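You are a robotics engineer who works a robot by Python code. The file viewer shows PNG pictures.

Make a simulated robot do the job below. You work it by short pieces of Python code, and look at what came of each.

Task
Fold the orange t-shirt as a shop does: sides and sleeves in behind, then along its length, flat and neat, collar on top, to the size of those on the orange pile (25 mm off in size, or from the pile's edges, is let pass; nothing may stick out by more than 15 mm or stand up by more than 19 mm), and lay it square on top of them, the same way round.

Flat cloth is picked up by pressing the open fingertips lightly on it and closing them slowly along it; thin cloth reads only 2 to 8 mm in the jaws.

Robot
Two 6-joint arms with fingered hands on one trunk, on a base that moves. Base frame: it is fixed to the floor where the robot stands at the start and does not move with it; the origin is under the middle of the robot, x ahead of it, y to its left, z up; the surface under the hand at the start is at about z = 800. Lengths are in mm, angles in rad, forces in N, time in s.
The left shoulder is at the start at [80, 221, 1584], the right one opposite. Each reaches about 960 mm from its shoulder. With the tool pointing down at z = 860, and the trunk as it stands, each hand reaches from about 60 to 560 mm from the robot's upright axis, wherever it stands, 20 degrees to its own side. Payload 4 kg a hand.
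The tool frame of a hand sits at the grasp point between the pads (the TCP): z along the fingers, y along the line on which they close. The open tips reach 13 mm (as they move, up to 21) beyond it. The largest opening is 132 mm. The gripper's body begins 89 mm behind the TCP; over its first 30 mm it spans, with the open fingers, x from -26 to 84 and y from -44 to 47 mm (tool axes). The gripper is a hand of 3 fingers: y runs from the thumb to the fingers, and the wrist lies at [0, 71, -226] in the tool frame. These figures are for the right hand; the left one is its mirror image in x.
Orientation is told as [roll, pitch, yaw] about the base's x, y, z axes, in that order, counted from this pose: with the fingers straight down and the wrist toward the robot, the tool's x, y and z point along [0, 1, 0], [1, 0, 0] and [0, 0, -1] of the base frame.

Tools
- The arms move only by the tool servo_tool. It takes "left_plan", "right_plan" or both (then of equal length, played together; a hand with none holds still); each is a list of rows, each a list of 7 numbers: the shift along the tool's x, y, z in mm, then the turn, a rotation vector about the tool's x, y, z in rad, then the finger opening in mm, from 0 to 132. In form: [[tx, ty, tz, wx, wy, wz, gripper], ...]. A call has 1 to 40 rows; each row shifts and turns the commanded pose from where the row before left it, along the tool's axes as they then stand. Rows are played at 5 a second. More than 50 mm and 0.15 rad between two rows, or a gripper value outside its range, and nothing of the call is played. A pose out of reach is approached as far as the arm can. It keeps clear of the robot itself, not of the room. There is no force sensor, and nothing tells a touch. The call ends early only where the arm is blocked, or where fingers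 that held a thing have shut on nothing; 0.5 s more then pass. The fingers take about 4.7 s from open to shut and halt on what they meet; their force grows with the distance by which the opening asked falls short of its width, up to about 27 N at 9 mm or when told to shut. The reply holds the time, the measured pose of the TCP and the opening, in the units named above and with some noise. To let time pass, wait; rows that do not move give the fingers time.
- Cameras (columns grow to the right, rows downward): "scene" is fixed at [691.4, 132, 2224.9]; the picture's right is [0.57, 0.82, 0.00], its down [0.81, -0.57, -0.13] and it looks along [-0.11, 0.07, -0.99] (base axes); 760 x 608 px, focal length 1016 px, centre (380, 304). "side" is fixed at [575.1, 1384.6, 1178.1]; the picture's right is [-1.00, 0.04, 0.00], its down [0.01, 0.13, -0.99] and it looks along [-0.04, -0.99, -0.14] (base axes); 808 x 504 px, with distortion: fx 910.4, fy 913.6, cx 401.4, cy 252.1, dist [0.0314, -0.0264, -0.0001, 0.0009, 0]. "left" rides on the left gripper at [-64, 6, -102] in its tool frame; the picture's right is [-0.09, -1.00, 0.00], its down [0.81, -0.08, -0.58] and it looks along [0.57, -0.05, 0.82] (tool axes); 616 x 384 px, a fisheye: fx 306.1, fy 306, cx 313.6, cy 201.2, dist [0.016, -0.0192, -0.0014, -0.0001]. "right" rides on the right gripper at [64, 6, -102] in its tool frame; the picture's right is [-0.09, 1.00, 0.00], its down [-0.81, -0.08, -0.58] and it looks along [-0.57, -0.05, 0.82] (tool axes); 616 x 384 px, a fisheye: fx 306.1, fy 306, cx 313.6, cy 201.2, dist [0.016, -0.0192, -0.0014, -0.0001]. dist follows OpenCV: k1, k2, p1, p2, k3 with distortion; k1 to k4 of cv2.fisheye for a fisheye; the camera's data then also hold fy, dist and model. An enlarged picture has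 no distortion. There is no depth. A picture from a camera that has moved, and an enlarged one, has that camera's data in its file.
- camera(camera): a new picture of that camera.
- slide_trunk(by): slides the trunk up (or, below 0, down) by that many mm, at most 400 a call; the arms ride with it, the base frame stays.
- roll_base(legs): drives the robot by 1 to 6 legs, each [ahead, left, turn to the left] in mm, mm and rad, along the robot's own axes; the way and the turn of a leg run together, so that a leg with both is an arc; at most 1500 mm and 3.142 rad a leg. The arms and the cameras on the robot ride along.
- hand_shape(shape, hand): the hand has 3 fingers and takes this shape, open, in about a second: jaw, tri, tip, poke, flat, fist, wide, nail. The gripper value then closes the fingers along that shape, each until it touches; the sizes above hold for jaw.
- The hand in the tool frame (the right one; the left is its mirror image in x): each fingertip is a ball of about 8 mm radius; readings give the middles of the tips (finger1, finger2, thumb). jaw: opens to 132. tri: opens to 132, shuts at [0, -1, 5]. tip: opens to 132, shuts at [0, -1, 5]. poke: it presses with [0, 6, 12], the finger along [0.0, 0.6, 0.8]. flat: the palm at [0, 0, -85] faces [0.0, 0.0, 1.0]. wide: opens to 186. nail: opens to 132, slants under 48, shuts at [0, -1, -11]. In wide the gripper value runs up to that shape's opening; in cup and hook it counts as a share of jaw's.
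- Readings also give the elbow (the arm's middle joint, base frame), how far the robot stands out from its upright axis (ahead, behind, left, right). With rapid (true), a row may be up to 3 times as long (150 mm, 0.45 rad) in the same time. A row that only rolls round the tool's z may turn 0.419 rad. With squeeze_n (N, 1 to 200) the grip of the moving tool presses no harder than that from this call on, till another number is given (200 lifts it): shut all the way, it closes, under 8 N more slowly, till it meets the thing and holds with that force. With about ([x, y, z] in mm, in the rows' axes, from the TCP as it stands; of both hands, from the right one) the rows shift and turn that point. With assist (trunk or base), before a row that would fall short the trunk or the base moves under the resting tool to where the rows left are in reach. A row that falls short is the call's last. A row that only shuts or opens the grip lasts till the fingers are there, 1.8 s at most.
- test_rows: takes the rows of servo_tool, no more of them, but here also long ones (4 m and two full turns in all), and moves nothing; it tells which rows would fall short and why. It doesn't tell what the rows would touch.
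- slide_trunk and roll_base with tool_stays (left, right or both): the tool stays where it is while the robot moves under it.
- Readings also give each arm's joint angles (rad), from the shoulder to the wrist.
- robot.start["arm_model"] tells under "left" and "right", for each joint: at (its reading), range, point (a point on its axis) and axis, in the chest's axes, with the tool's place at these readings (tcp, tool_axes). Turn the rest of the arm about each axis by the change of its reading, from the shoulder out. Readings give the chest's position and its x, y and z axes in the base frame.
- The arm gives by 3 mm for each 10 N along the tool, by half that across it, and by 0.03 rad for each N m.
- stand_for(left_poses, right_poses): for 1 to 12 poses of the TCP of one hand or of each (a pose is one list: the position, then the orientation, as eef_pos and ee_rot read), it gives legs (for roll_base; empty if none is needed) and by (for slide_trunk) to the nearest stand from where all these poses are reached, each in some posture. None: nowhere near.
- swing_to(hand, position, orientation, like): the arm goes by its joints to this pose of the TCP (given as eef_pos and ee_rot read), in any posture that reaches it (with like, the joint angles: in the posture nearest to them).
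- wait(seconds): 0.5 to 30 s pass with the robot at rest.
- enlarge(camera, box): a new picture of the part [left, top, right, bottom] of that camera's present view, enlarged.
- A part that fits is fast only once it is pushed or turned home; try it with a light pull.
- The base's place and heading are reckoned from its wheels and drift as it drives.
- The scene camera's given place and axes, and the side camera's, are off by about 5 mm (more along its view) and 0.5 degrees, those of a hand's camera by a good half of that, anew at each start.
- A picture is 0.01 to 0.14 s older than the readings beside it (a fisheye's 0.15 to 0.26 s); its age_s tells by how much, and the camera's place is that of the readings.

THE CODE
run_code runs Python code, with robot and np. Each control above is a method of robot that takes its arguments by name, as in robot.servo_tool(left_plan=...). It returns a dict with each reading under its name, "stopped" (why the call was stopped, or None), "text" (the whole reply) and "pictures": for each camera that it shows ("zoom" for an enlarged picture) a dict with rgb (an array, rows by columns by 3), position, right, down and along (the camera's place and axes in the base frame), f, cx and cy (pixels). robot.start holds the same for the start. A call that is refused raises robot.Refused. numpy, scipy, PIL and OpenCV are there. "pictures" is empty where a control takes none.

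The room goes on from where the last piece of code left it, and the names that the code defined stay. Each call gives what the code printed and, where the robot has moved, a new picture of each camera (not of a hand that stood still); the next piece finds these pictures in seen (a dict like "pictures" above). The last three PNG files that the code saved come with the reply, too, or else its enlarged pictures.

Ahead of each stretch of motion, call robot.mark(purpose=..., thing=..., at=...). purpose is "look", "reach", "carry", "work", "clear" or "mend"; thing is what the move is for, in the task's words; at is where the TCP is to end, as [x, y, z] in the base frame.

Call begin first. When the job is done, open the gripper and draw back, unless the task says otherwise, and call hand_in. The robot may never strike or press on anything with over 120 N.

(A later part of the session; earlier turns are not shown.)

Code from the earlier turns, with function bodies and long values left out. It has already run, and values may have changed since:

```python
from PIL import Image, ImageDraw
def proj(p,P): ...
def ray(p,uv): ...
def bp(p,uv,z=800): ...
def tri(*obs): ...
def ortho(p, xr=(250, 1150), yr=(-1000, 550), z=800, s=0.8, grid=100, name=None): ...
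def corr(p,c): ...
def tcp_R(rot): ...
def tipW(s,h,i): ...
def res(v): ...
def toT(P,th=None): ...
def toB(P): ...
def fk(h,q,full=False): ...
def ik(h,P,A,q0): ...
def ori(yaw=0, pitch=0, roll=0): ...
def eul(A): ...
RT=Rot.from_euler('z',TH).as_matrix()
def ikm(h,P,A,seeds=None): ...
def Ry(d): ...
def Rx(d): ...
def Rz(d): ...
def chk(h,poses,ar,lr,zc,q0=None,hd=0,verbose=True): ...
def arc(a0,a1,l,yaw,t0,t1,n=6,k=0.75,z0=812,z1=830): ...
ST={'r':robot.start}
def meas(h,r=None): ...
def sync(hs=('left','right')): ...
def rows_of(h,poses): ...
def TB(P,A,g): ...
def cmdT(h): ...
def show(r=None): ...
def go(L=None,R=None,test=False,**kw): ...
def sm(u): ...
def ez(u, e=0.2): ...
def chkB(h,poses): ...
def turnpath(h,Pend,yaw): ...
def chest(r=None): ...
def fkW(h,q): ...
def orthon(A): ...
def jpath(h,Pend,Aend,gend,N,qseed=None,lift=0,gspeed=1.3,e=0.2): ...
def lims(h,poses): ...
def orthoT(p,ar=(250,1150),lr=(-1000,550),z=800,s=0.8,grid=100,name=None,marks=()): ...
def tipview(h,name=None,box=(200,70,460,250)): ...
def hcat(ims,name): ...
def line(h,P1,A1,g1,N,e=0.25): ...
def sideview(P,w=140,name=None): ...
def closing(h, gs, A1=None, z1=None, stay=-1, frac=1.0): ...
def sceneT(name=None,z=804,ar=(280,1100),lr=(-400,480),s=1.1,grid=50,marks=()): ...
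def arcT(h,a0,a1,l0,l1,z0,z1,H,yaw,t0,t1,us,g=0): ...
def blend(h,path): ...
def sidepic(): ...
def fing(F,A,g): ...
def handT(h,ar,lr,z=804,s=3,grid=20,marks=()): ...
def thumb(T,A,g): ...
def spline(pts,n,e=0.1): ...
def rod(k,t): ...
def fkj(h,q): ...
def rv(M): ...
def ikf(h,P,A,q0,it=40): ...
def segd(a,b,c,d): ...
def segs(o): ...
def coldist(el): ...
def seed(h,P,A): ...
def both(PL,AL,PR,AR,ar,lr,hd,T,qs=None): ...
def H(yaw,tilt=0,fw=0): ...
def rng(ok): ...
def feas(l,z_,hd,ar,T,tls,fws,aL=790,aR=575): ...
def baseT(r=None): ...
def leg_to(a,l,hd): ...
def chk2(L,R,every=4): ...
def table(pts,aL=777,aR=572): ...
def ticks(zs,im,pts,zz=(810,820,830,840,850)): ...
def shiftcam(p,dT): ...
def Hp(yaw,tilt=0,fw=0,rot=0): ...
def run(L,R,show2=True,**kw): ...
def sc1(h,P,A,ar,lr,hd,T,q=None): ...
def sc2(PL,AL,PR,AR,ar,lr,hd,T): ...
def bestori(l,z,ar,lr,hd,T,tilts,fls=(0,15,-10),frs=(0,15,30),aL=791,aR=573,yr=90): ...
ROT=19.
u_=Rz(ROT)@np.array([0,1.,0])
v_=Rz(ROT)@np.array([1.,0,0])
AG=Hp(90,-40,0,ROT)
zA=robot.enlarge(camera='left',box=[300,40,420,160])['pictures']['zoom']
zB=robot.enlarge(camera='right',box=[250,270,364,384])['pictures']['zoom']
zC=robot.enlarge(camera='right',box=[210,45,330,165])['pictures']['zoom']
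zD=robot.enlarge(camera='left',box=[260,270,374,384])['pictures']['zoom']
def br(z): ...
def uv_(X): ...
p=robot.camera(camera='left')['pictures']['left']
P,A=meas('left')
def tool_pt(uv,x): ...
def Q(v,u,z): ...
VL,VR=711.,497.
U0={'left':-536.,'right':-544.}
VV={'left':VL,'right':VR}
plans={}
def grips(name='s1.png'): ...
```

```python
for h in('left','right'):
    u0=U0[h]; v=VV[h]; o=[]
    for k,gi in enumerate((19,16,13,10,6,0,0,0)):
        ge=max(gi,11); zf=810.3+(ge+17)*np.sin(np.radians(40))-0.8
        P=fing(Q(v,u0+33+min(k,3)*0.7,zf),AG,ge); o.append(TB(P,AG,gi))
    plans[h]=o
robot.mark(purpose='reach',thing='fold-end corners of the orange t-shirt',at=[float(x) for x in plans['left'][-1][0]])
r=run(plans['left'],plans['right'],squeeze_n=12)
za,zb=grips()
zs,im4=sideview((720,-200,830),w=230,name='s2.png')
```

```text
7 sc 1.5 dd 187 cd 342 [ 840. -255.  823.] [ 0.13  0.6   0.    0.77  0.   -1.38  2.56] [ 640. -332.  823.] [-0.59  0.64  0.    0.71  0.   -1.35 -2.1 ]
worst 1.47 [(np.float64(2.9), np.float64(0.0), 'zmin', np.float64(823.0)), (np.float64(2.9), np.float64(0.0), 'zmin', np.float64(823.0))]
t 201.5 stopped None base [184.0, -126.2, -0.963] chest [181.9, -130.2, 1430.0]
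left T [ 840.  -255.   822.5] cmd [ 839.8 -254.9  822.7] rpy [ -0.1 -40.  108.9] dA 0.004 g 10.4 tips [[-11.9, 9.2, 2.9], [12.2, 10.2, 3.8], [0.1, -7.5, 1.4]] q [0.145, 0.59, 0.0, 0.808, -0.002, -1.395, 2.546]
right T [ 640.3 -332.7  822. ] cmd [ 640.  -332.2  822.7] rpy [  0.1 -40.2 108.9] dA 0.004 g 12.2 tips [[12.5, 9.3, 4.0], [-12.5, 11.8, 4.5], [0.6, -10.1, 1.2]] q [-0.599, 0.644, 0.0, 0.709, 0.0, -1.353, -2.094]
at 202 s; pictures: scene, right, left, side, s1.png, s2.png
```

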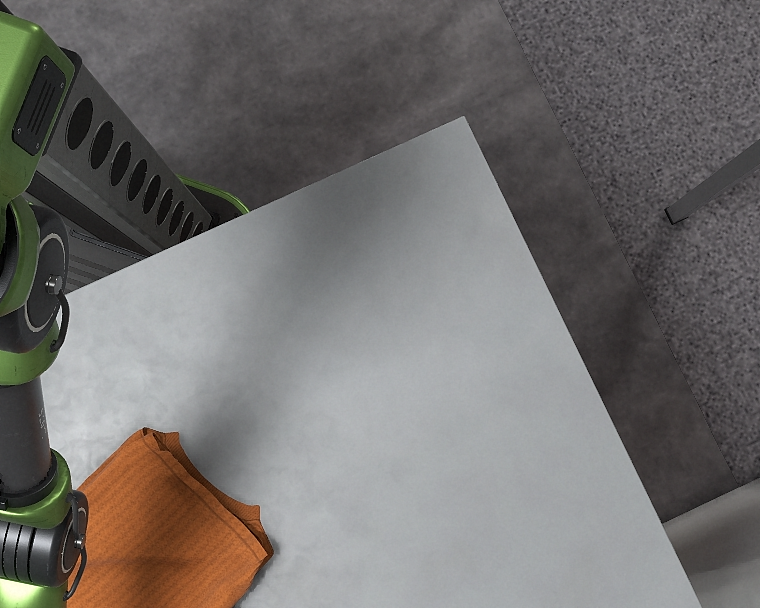

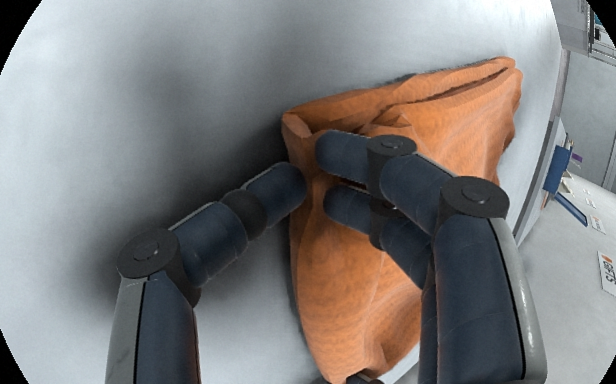

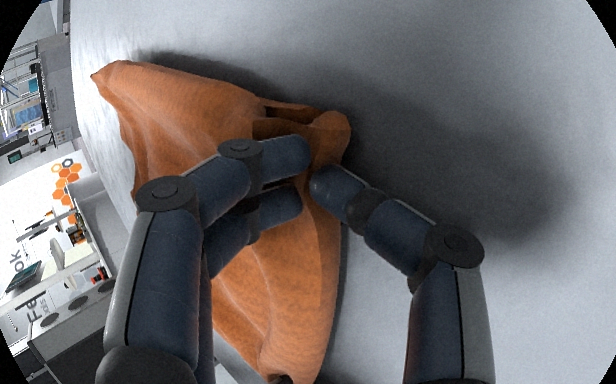

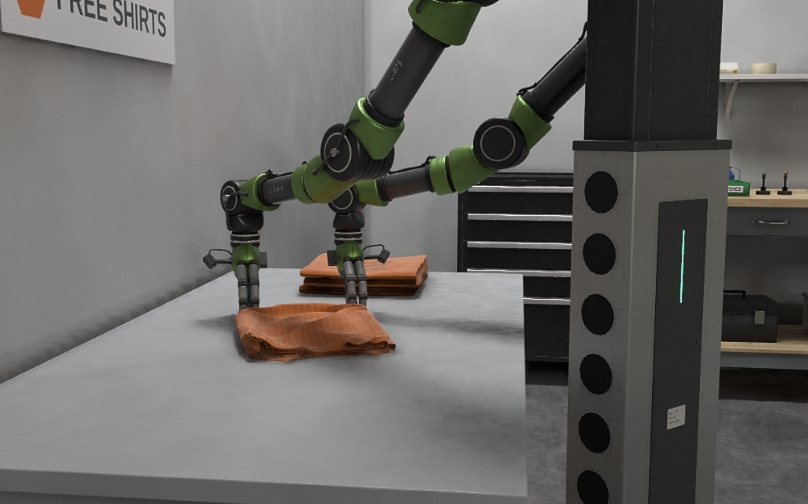

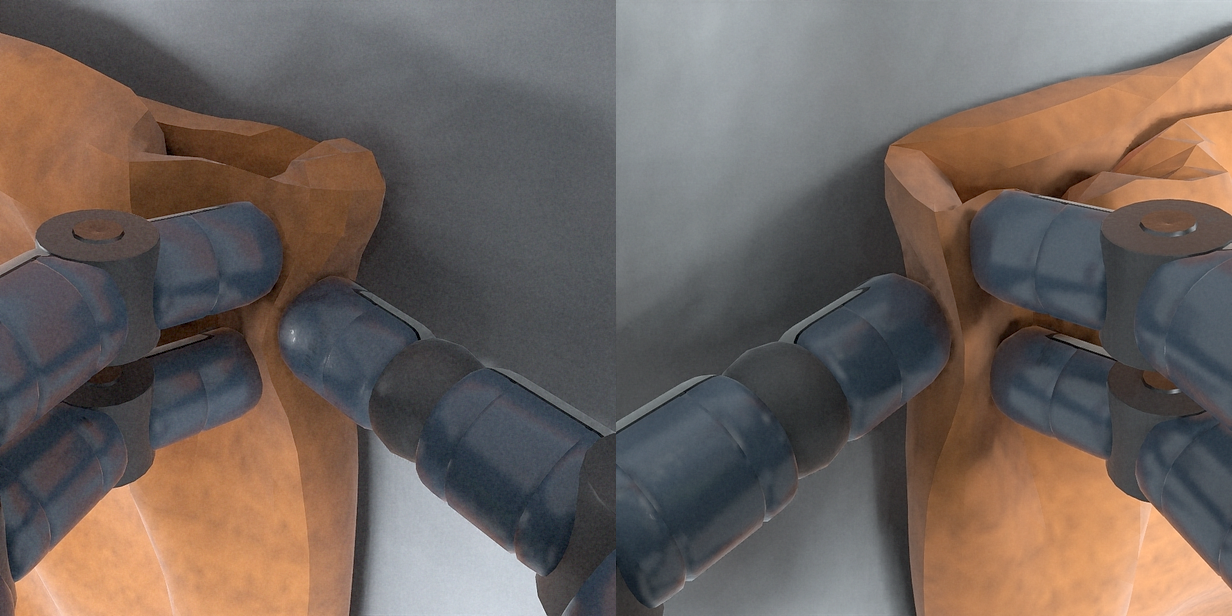

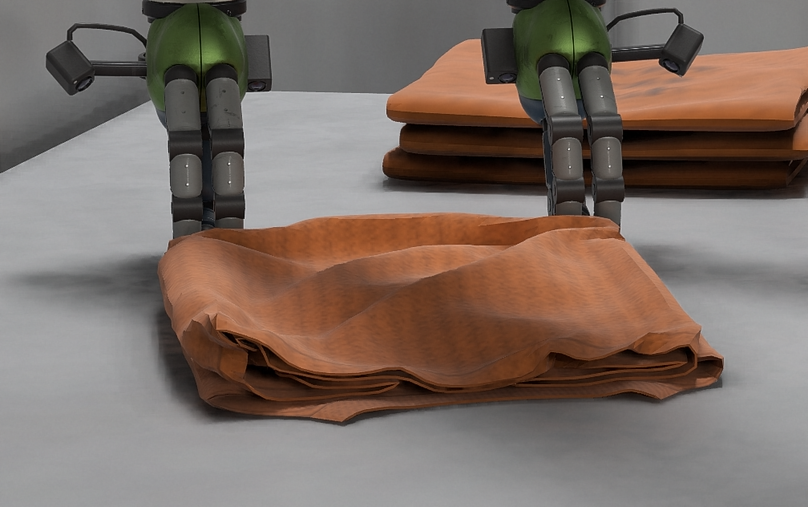

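```python
a=robot.enlarge(camera='left',box=[260,100,380,240])['pictures']['zoom']; b=robot.enlarge(camera='right',box=[250,100,370,240])['pictures']['zoom']
hcat([br(a),br(b)],'s1.png')
a=robot.enlarge(camera='right',box=[290,300,400,384])['pictures']['zoom']; b=robot.enlarge(camera='left',box=[230,300,340,384])['pictures']['zoom']
hcat([br(a),br(b)],'s2.png')
```

```text
at 202 s; pictures: s1.png, s2.png
```

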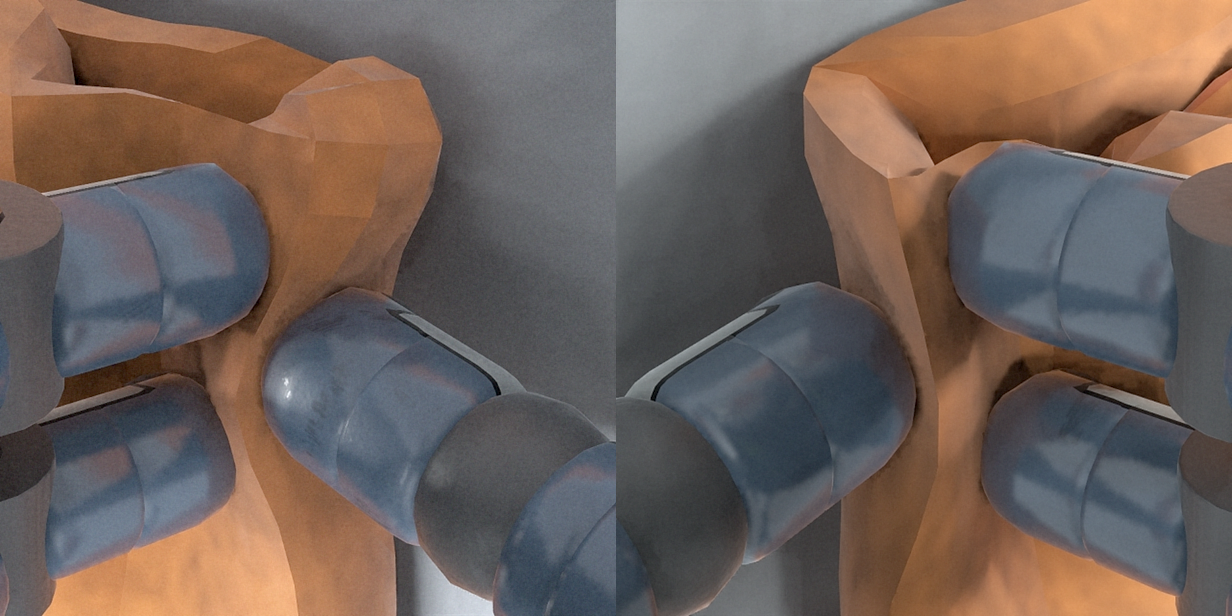

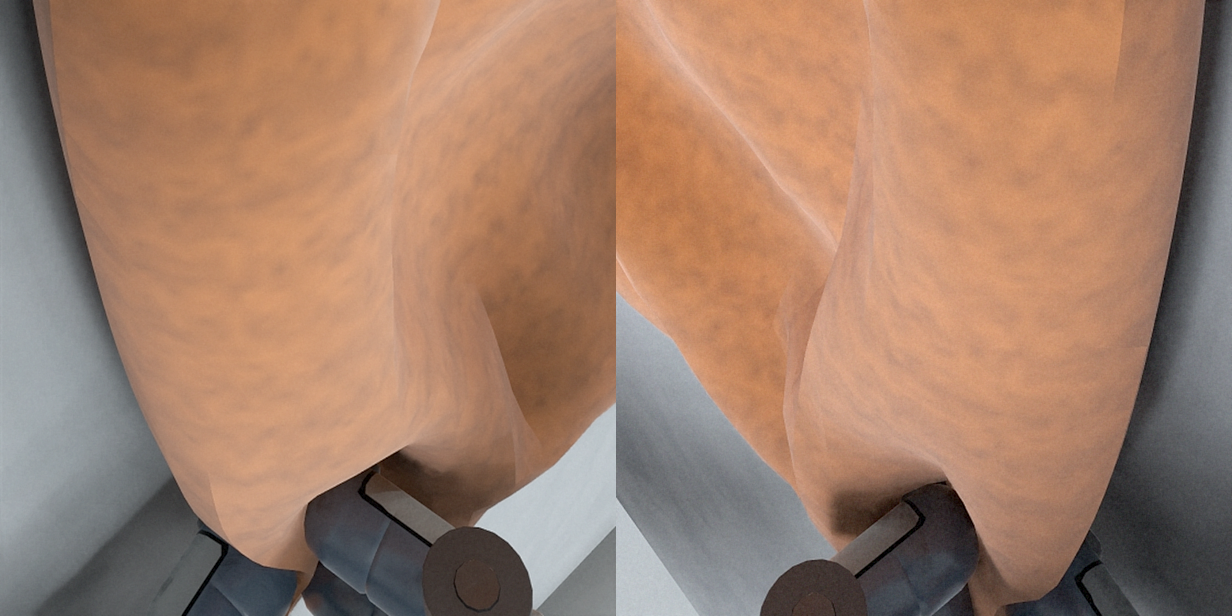

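```python
def poseFT(v,uF,zF,zT,g):
    t=np.degrees(np.arcsin((zF-zT+0.8)/(g+17))); A=Hp(90,-t,0,ROT)
    return TB(fing(Q(v,uF,zF),A,g),A,g),t,uF-(g+17)*np.cos(np.radians(t))
for h in('left','right'):
    u0=U0[h]; v=VV[h]; o=[]
    seq=[(35,828.5,16),(35,830,21),(35,831,26),(36,832,30),(39,832.5,33),(43,833,33),(47,833,33),(51,833,33),(55,833,33),(59,833,33),(62,833,33)]
    for du,zF,g in seq:
        p,t,uT=poseFT(v,u0+du,zF,810.8,g); o.append(p)
        if h=='left': print(du,round(t,1),round(uT-u0,1))
    plans[h]=o
robot.mark(purpose='mend',thing='grip on the fold-end corners of the orange t-shirt',at=[float(x) for x in plans['left'][-1][0]])
r=run(plans['left'],plans['right'])
za,zb=grips()
zs,im4=sideview((720,-200,830),w=230,name='s2.png')
a=robot.enlarge(camera='right',box=[270,270,420,384])['pictures']['zoom']; b=robot.enlarge(camera='left',box=[210,270,360,384])['pictures']['zoom']
hcat([br(a),br(b)],'s3.png')
```

```text
35 34.1 7.7
35 31.8 2.7
35 29.2 -2.5
36 27.9 -5.5
39 26.7 -5.7
43 27.4 -1.4
47 27.4 2.6
51 27.4 6.6
55 27.4 10.6
59 27.4 14.6
62 27.4 17.6
7 sc 1.1 dd 177 cd 298 [ 838. -250.  826.] [ 0.19  0.42  0.    1.13  0.13 -1.38  2.48] [ 638. -327.  826.] [-0.68  0.5   0.    0.99 -0.2  -1.41 -1.99]
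10 sc 1.0 dd 175 cd 292 [ 834. -239.  826.] [ 0.2   0.39  0.    1.18  0.14 -1.39  2.47] [ 635. -317.  826.] [-0.69  0.49  0.    1.02 -0.2  -1.42 -1.97]
worst 1.0 [(np.float64(4.1), np.float64(0.103), 'zmin', np.float64(824.0)), (np.float64(4.1), np.float64(0.103), 'zmin', np.float64(824.0))]
t 204.2 stopped None base [184.0, -126.2, -0.963] chest [181.8, -129.7, 1430.0]
left T [ 834.1 -239.1  825.9] cmd [ 834.4 -239.4  826.2] rpy [  0.1 -27.2 108.8] dA 0.004 g 31.8 tips [[-12.8, 23.9, 5.1], [12.3, 23.8, 4.6], [0.1, -24.7, 4.1]] q [0.218, 0.377, 0.0, 1.204, 0.14, -1.403, 2.463]
right T [ 634.9 -316.8  825.8] cmd [ 634.7 -316.7  826.2] rpy [  0.2 -27.2 108.8] dA 0.005 g 33.3 tips [[12.0, 24.0, 5.3], [-12.2, 23.5, 4.6], [-0.5, -26.2, 4.2]] q [-0.705, 0.496, 0.0, 1.018, -0.208, -1.424, -1.965]
at 204 s; pictures: scene, right, left, side, s1.png, s2.png, s3.png
```

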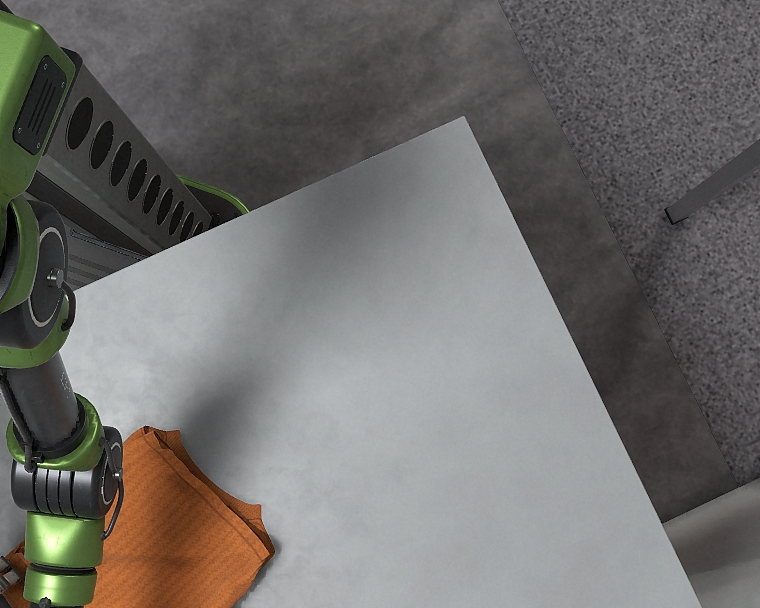

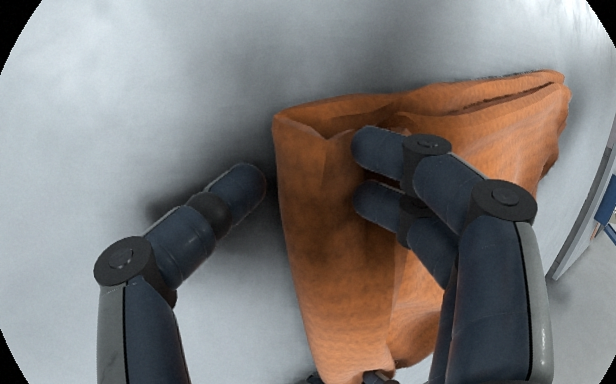

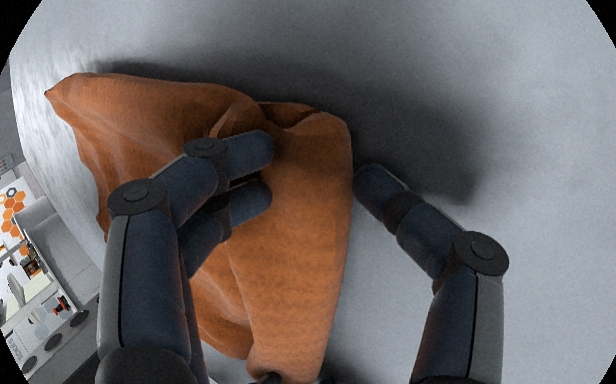

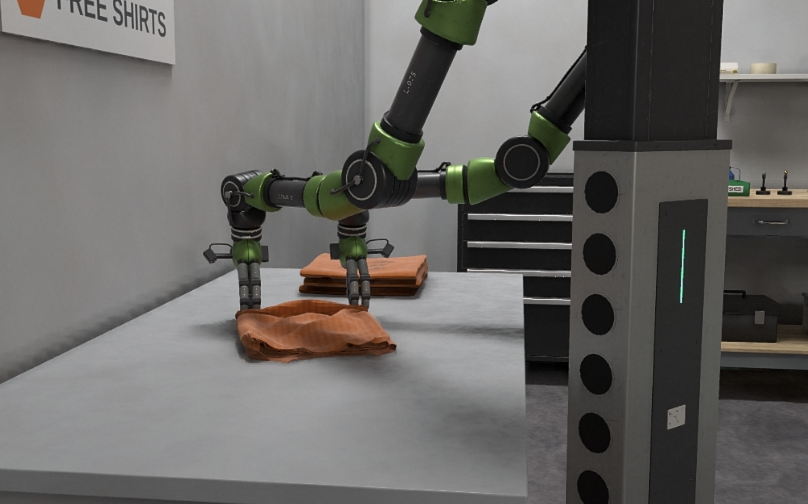

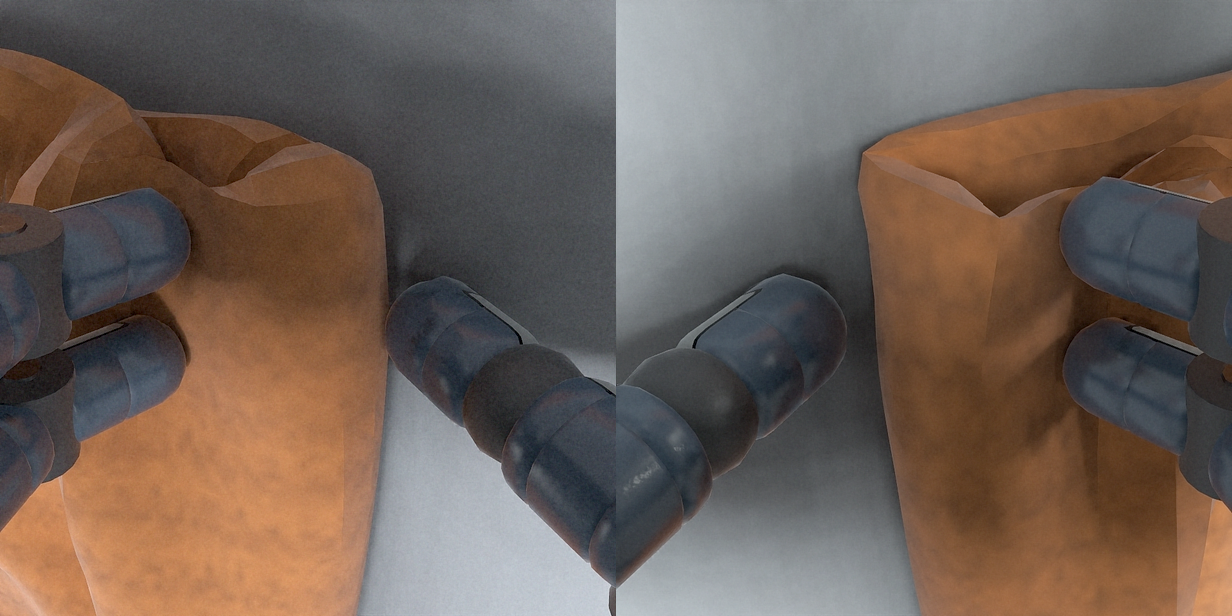

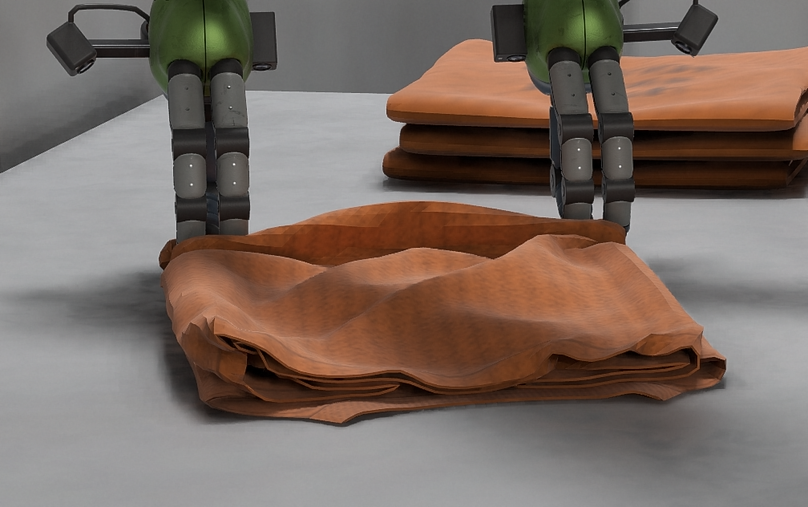

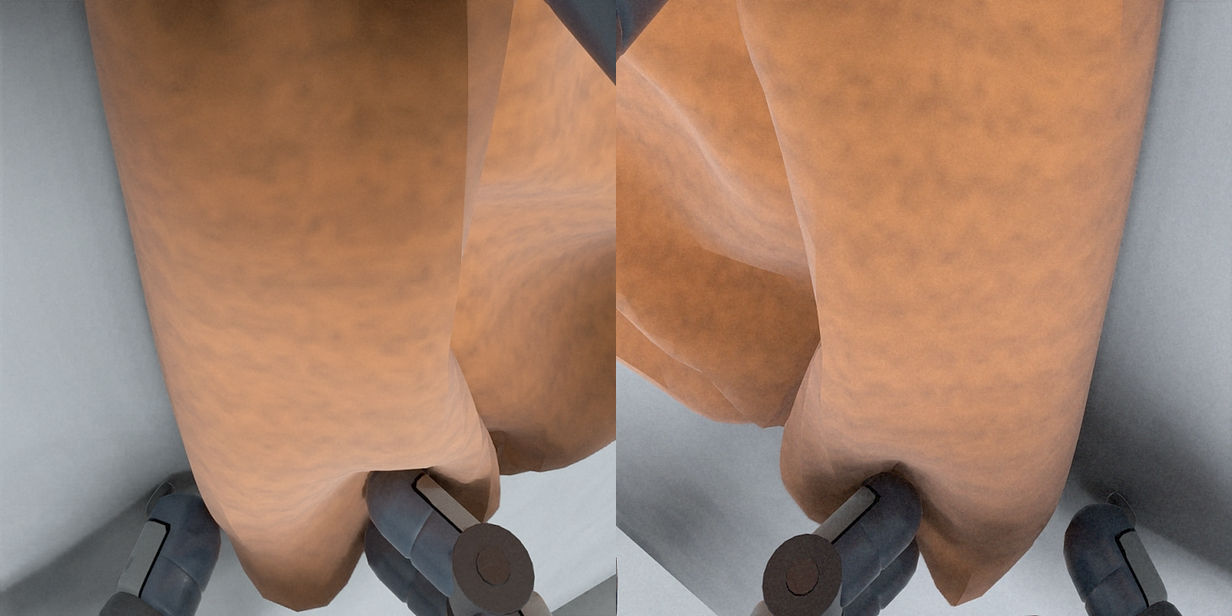

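```python
def poseT(v,uT,zT,zF,ge,g):
    t=np.degrees(np.arcsin((zF-zT+0.8)/(ge+17))); A=Hp(90,-t,0,ROT)
    return TB(thumb(Q(v,uT,zT),A,ge),A,g),t,uT+(ge+17)*np.cos(np.radians(t))
for h,dT in(('left',[19,20,21,21.5,22,22.5,23,23,23,23]),('right',[21,24,25.5,26.5,27,27.5,28,28,28,28])):
    u0=U0[h]; v=VV[h]; o=[]
    for d_,zF,g in zip(dT,[832,831,830.5,830,829.5,829,828.5,828.5,828.5,828.5],[30,27,24,21,18,15,11,0,0,0]):
        p,t,uF=poseT(v,u0+d_,810.5,zF,max(g,13),g); o.append(p)
        if h=='left': print(g,round(t,1),round(uF-u0,1))
    plans[h]=o
robot.mark(purpose='reach',thing='fold-end corners of the orange t-shirt',at=[float(x) for x in plans['left'][-1][0]])
r=run(plans['left'],plans['right'],squeeze_n=14)
a=robot.enlarge(camera='left',box=[240,90,400,250])['pictures']['zoom']; b=robot.enlarge(camera='right',box=[230,90,390,250])['pictures']['zoom']
hcat([br(a),br(b)],'s1.png')
a=robot.enlarge(camera='right',box=[270,270,420,384])['pictures']['zoom']; b=robot.enlarge(camera='left',box=[210,270,360,384])['pictures']['zoom']
hcat([br(a),br(b)],'s3.png')
```

```text
30 28.3 60.4
27 29.0 58.5
24 30.5 56.3
21 32.3 53.6
18 34.5 50.9
15 37.1 48.0
11 38.8 46.4
0 38.8 46.4
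0 38.8 46.4
0 38.8 46.4
7 sc 1.2 dd 181 cd 325 [ 836. -245.  823.] [ 0.15  0.54  0.    0.88  0.01 -1.41  2.54] [ 635. -317.  823.] [-0.62  0.58  0.    0.81 -0.02 -1.39 -2.07]
9 sc 1.2 dd 181 cd 325 [ 836. -245.  823.] [ 0.15  0.54  0.    0.88  0.01 -1.41  2.54] [ 635. -317.  823.] [-0.62  0.58  0.    0.81 -0.02 -1.39 -2.07]
worst 0.95 [(np.float64(1.4), np.float64(0.046), 'zmin', np.float64(823.0)), (np.float64(2.4), np.float64(0.046), 'zmin', np.float64(823.0))]
t 207.2 stopped None base [183.9, -126.2, -0.963] chest [181.9, -130.1, 1430.0]
left T [ 836.2 -243.9  823.7] cmd [ 836.2 -244.5  823.3] rpy [  0.2 -38.7 108.9] dA 0.003 g 11.5 tips [[-12.5, 10.7, 4.5], [12.3, 12.0, 4.1], [-0.1, -10.0, 1.4]] q [0.162, 0.529, 0.0, 0.92, 0.014, -1.428, 2.529]
right T [ 634.9 -317.3  823.3] cmd [ 634.8 -317.   823.3] rpy [  0.  -38.7 108.9] dA 0.003 g 12.2 tips [[11.6, 10.4, 4.0], [-11.8, 11.5, 4.3], [-0.3, -9.8, 2.2]] q [-0.632, 0.586, 0.0, 0.82, -0.021, -1.393, -2.058]
at 207 s; pictures: scene, right, left, side, s1.png, s3.png
```

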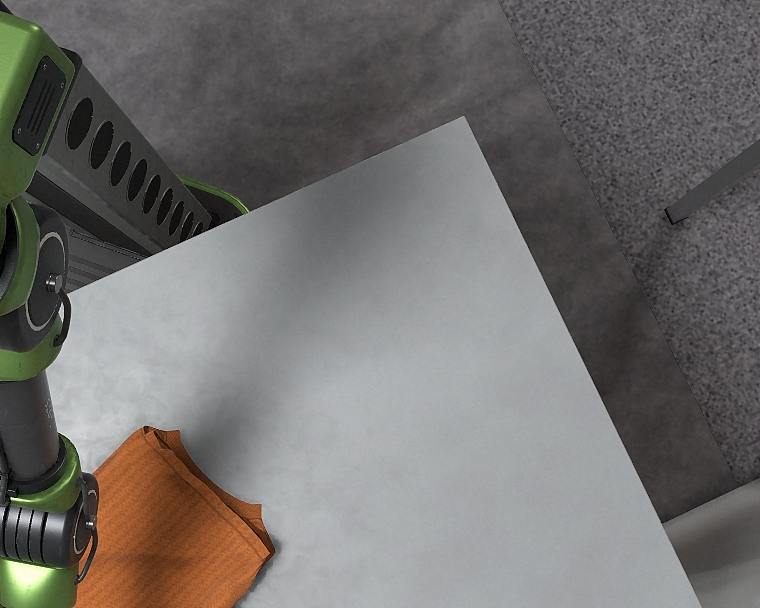

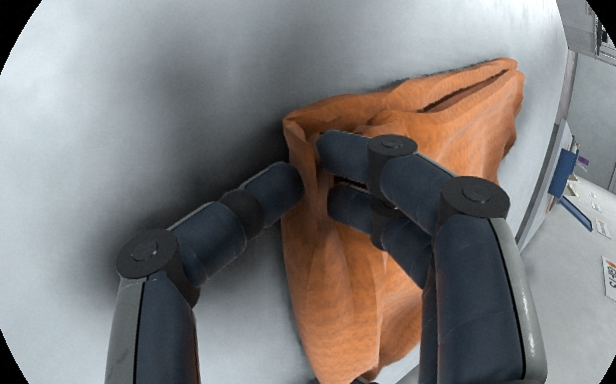

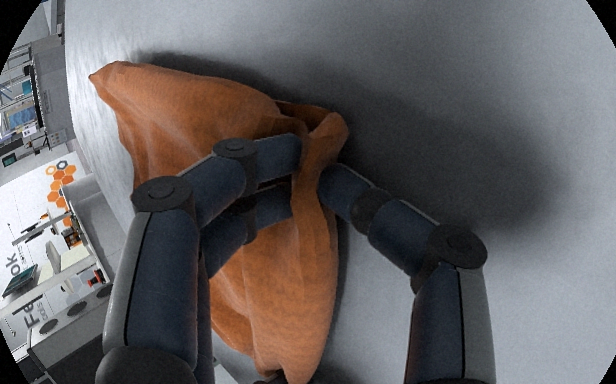

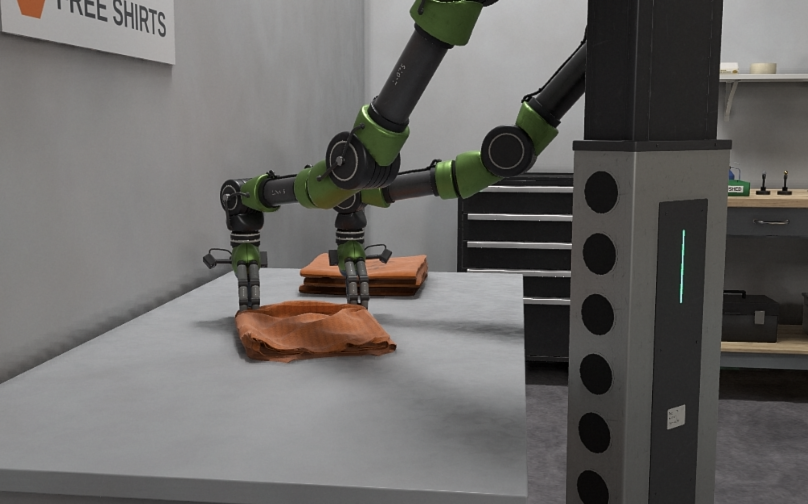

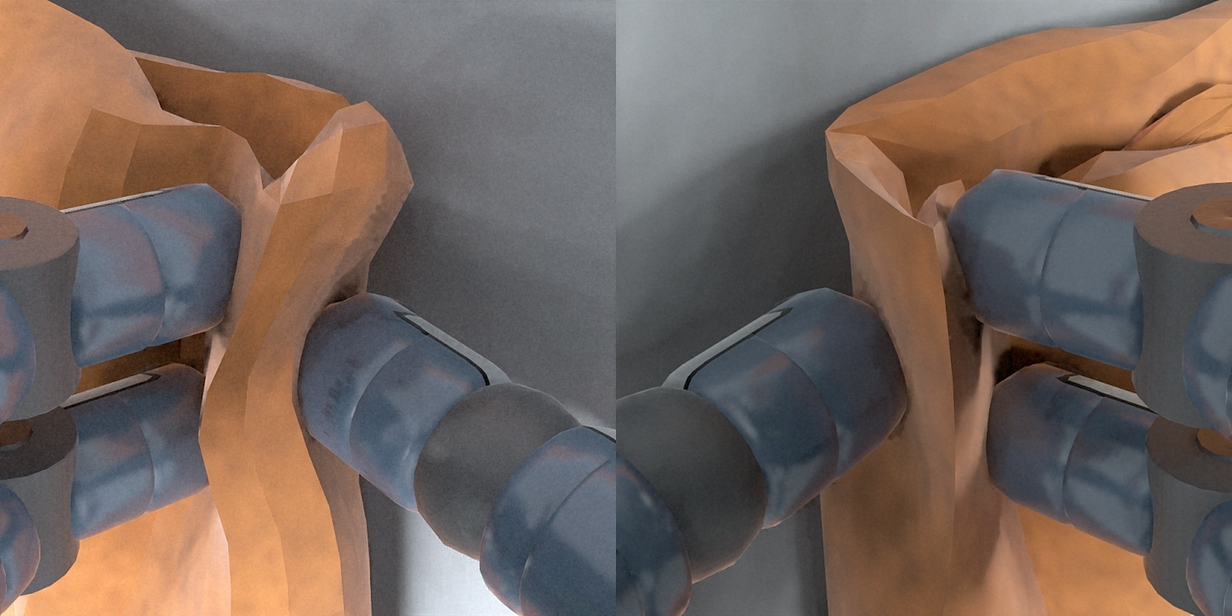

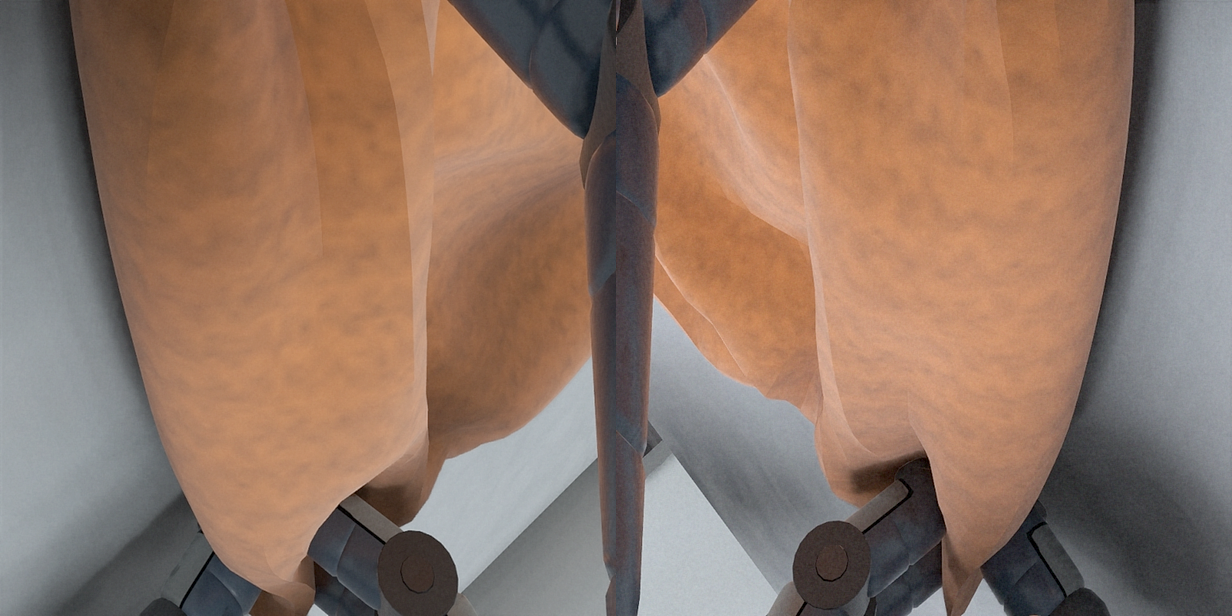

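```python
for h in('left','right'):
    P0,A0,g0=cmdT(h); plans[h]=line(h,P0+8*u_+[0,0,95],Hp(90,-28,0,ROT),0,10,e=0.3)
robot.mark(purpose='carry',thing='orange t-shirt',at=[float(x) for x in plans['left'][-1][0]])
r=run(plans['left'],plans['right'])
a=robot.enlarge(camera='left',box=[200,60,440,300])['pictures']['zoom']; b=robot.enlarge(camera='right',box=[190,60,430,300])['pictures']['zoom']
hcat([br(a),br(b)],'s1.png')
zs,im4=sideview((720,-200,850),w=230,name='s2.png')
```

```text
7 sc 0.9 dd 172 cd 289 [ 834. -238.  909.] [ 0.2   0.4   0.    1.4   0.12 -1.65  2.51] [ 632. -310.  909.] [-0.69  0.48  0.    1.28 -0.17 -1.68 -2.02]
9 sc 0.9 dd 172 cd 287 [ 834. -237.  918.] [ 0.2   0.39  0.    1.44  0.13 -1.66  2.51] [ 632. -309.  918.] [-0.7   0.47  0.    1.31 -0.19 -1.7  -2.02]
worst 0.86 [(np.float64(13.6), np.float64(0.027), 'zmin', np.float64(826.0)), (np.float64(13.6), np.float64(0.027), 'zmin', np.float64(826.0))]
t 209.6 stopped None base [183.9, -126.2, -0.963] chest [181.8, -129.5, 1429.9]
left T [ 833.6 -236.5  918.1] cmd [ 833.6 -237.   918.3] rpy [  0.  -28.2 109.1] dA 0.004 g 10.7 tips [[-12.5, 10.7, 4.5], [11.9, 11.3, 4.3], [-0.1, -10.0, 1.4]] q [0.216, 0.389, 0.0, 1.452, 0.126, -1.674, 2.503]
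right T [ 631.7 -309.2  918. ] cmd [ 632.2 -309.5  918.3] rpy [  0.1 -28.3 109. ] dA 0.006 g 11.1 tips [[11.7, 10.7, 4.5], [-12.0, 11.2, 3.7], [0.5, -11.2, 2.4]] q [-0.712, 0.478, 0.0, 1.312, -0.19, -1.703, -2.016]
at 210 s; pictures: scene, right, left, side, s1.png, s2.png
```

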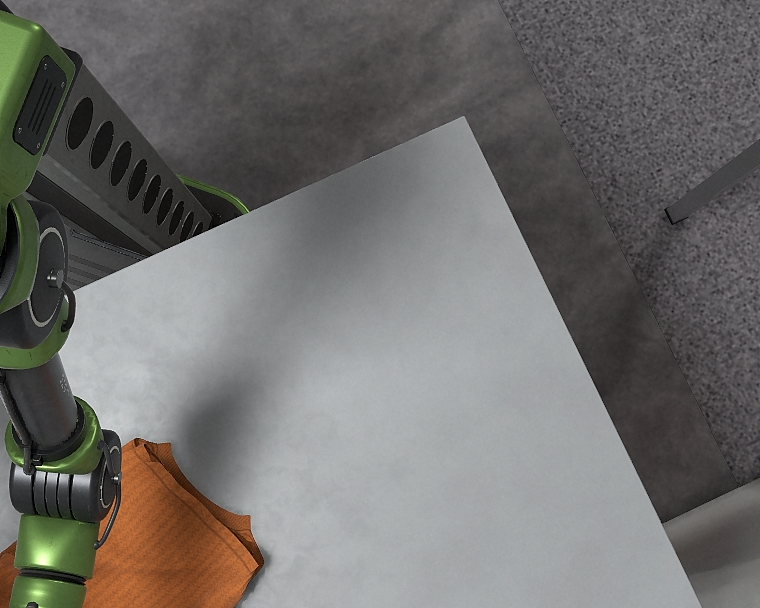

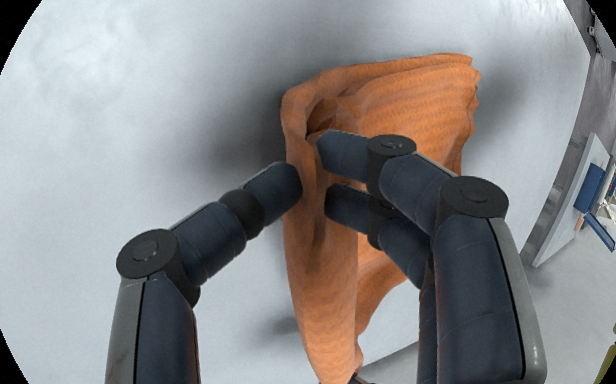

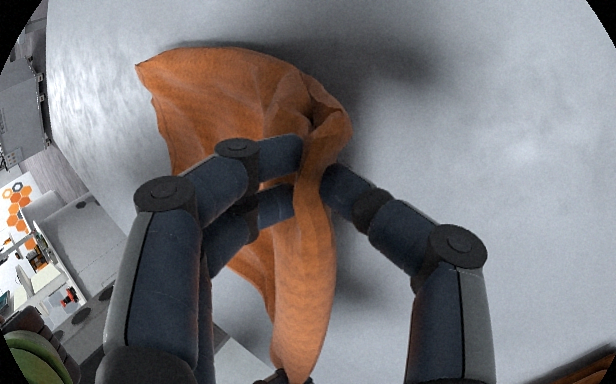

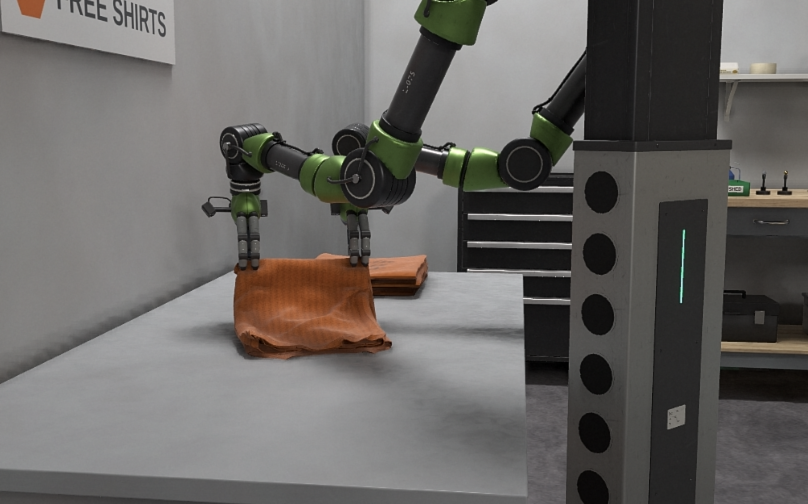

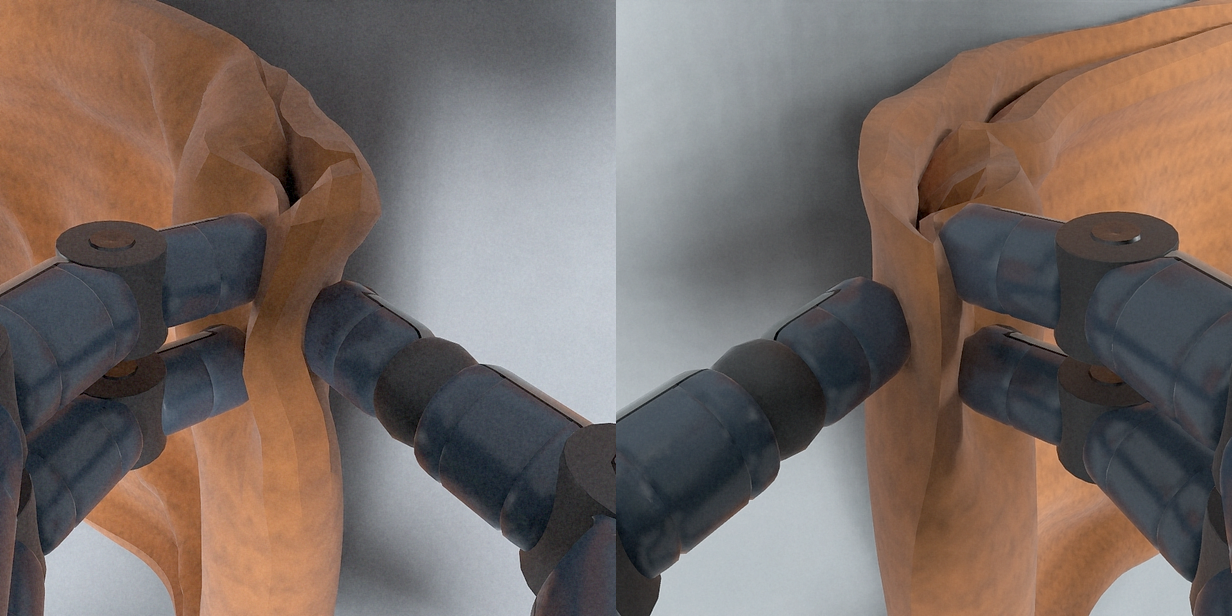

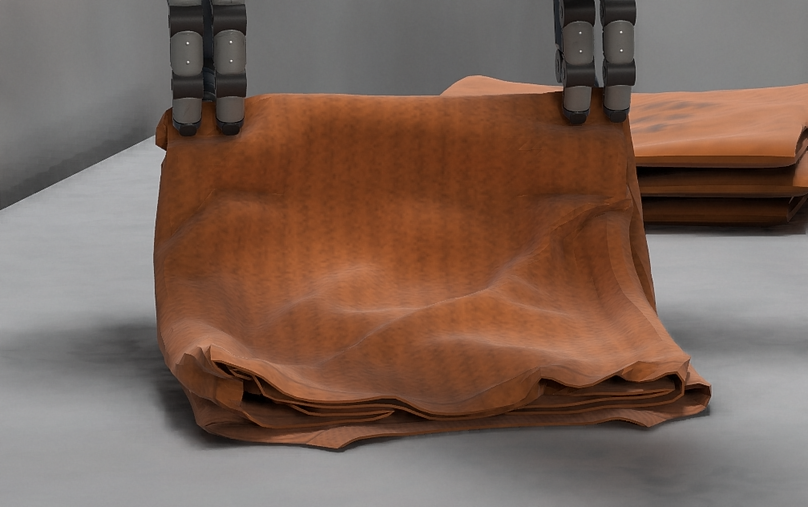

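```python
PL0,AL0,_=cmdT('left'); PR0,AR0,_=cmdT('right'); M0=(PL0+PR0)/2; SEP=np.linalg.norm(PL0-PR0); print(M0,SEP)
def pair(M,rot,t,fl=0,fr=0,sep=None,g=0):
    d=Rz(rot)@np.array([(SEP if sep is None else sep)/2,0,0]); M=np.array(M,float)
    return TB(M+d,Hp(90,t,fl,rot),g),TB(M-d,Hp(90,t,fr,rot),g)
for M1 in ([684,-300,1078],[684,-340,1078],[684,-380,1078]):
  for t,fl,fr in ((0,0,0),(0,0,15),(0,0,25),(-10,0,15),(-10,0,25),(10,0,15),(0,-10,10)):
    l_,r_=pair(M1,0,t,fl,fr); print(M1,t,fl,fr,'%.1f(%.1f/%.1f/%.0f)'%sc2(toT(l_[0]),RT.T@l_[1],toT(r_[0]),RT.T@r_[1],*baseT(),1430))
```

```text
[ 732.8771 -273.2112  918.3305] 214.02102700435762
[684, -300, 1078] 0 0 0 -1.8(1.5/-1.8/151)
[684, -300, 1078] 0 0 15 -0.4(1.5/-0.4/179)
[684, -300, 1078] 0 0 25 0.8(1.5/0.8/192)
[684, -300, 1078] -10 0 15 -0.6(0.5/-0.6/178)
[684, -300, 1078] -10 0 25 0.5(0.5/0.8/190)
[684, -300, 1078] 10 0 15 -0.1(2.6/-0.1/170)
[684, -300, 1078] 0 -10 10 -0.9(0.9/-0.9/186)
[684, -340, 1078] 0 0 0 -1.3(2.1/-1.3/158)
[684, -340, 1078] 0 0 15 0.1(2.1/0.1/188)
[684, -340, 1078] 0 0 25 1.3(2.1/1.3/203)
[684, -340, 1078] -10 0 15 -0.2(1.1/-0.2/188)
[684, -340, 1078] -10 0 25 1.1(1.1/1.2/202)
[684, -340, 1078] 10 0 15 0.4(3.2/0.4/184)
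[684, -340, 1078] 0 -10 10 -0.5(1.5/-0.5/196)
[684, -380, 1078] 0 0 0 -0.9(2.6/-0.9/163)
[684, -380, 1078] 0 0 15 0.5(2.6/0.5/196)
[684, -380, 1078] 0 0 25 1.8(2.6/1.8/213)
[684, -380, 1078] -10 0 15 0.2(1.7/0.2/196)
[684, -380, 1078] -10 0 25 1.6(1.7/1.6/212)
[684, -380, 1078] 10 0 15 0.9(3.8/0.9/191)
[684, -380, 1078] 0 -10 10 0.0(2.2/0.0/204)
at 210 s; pictures: none, as the robot has not moved
```

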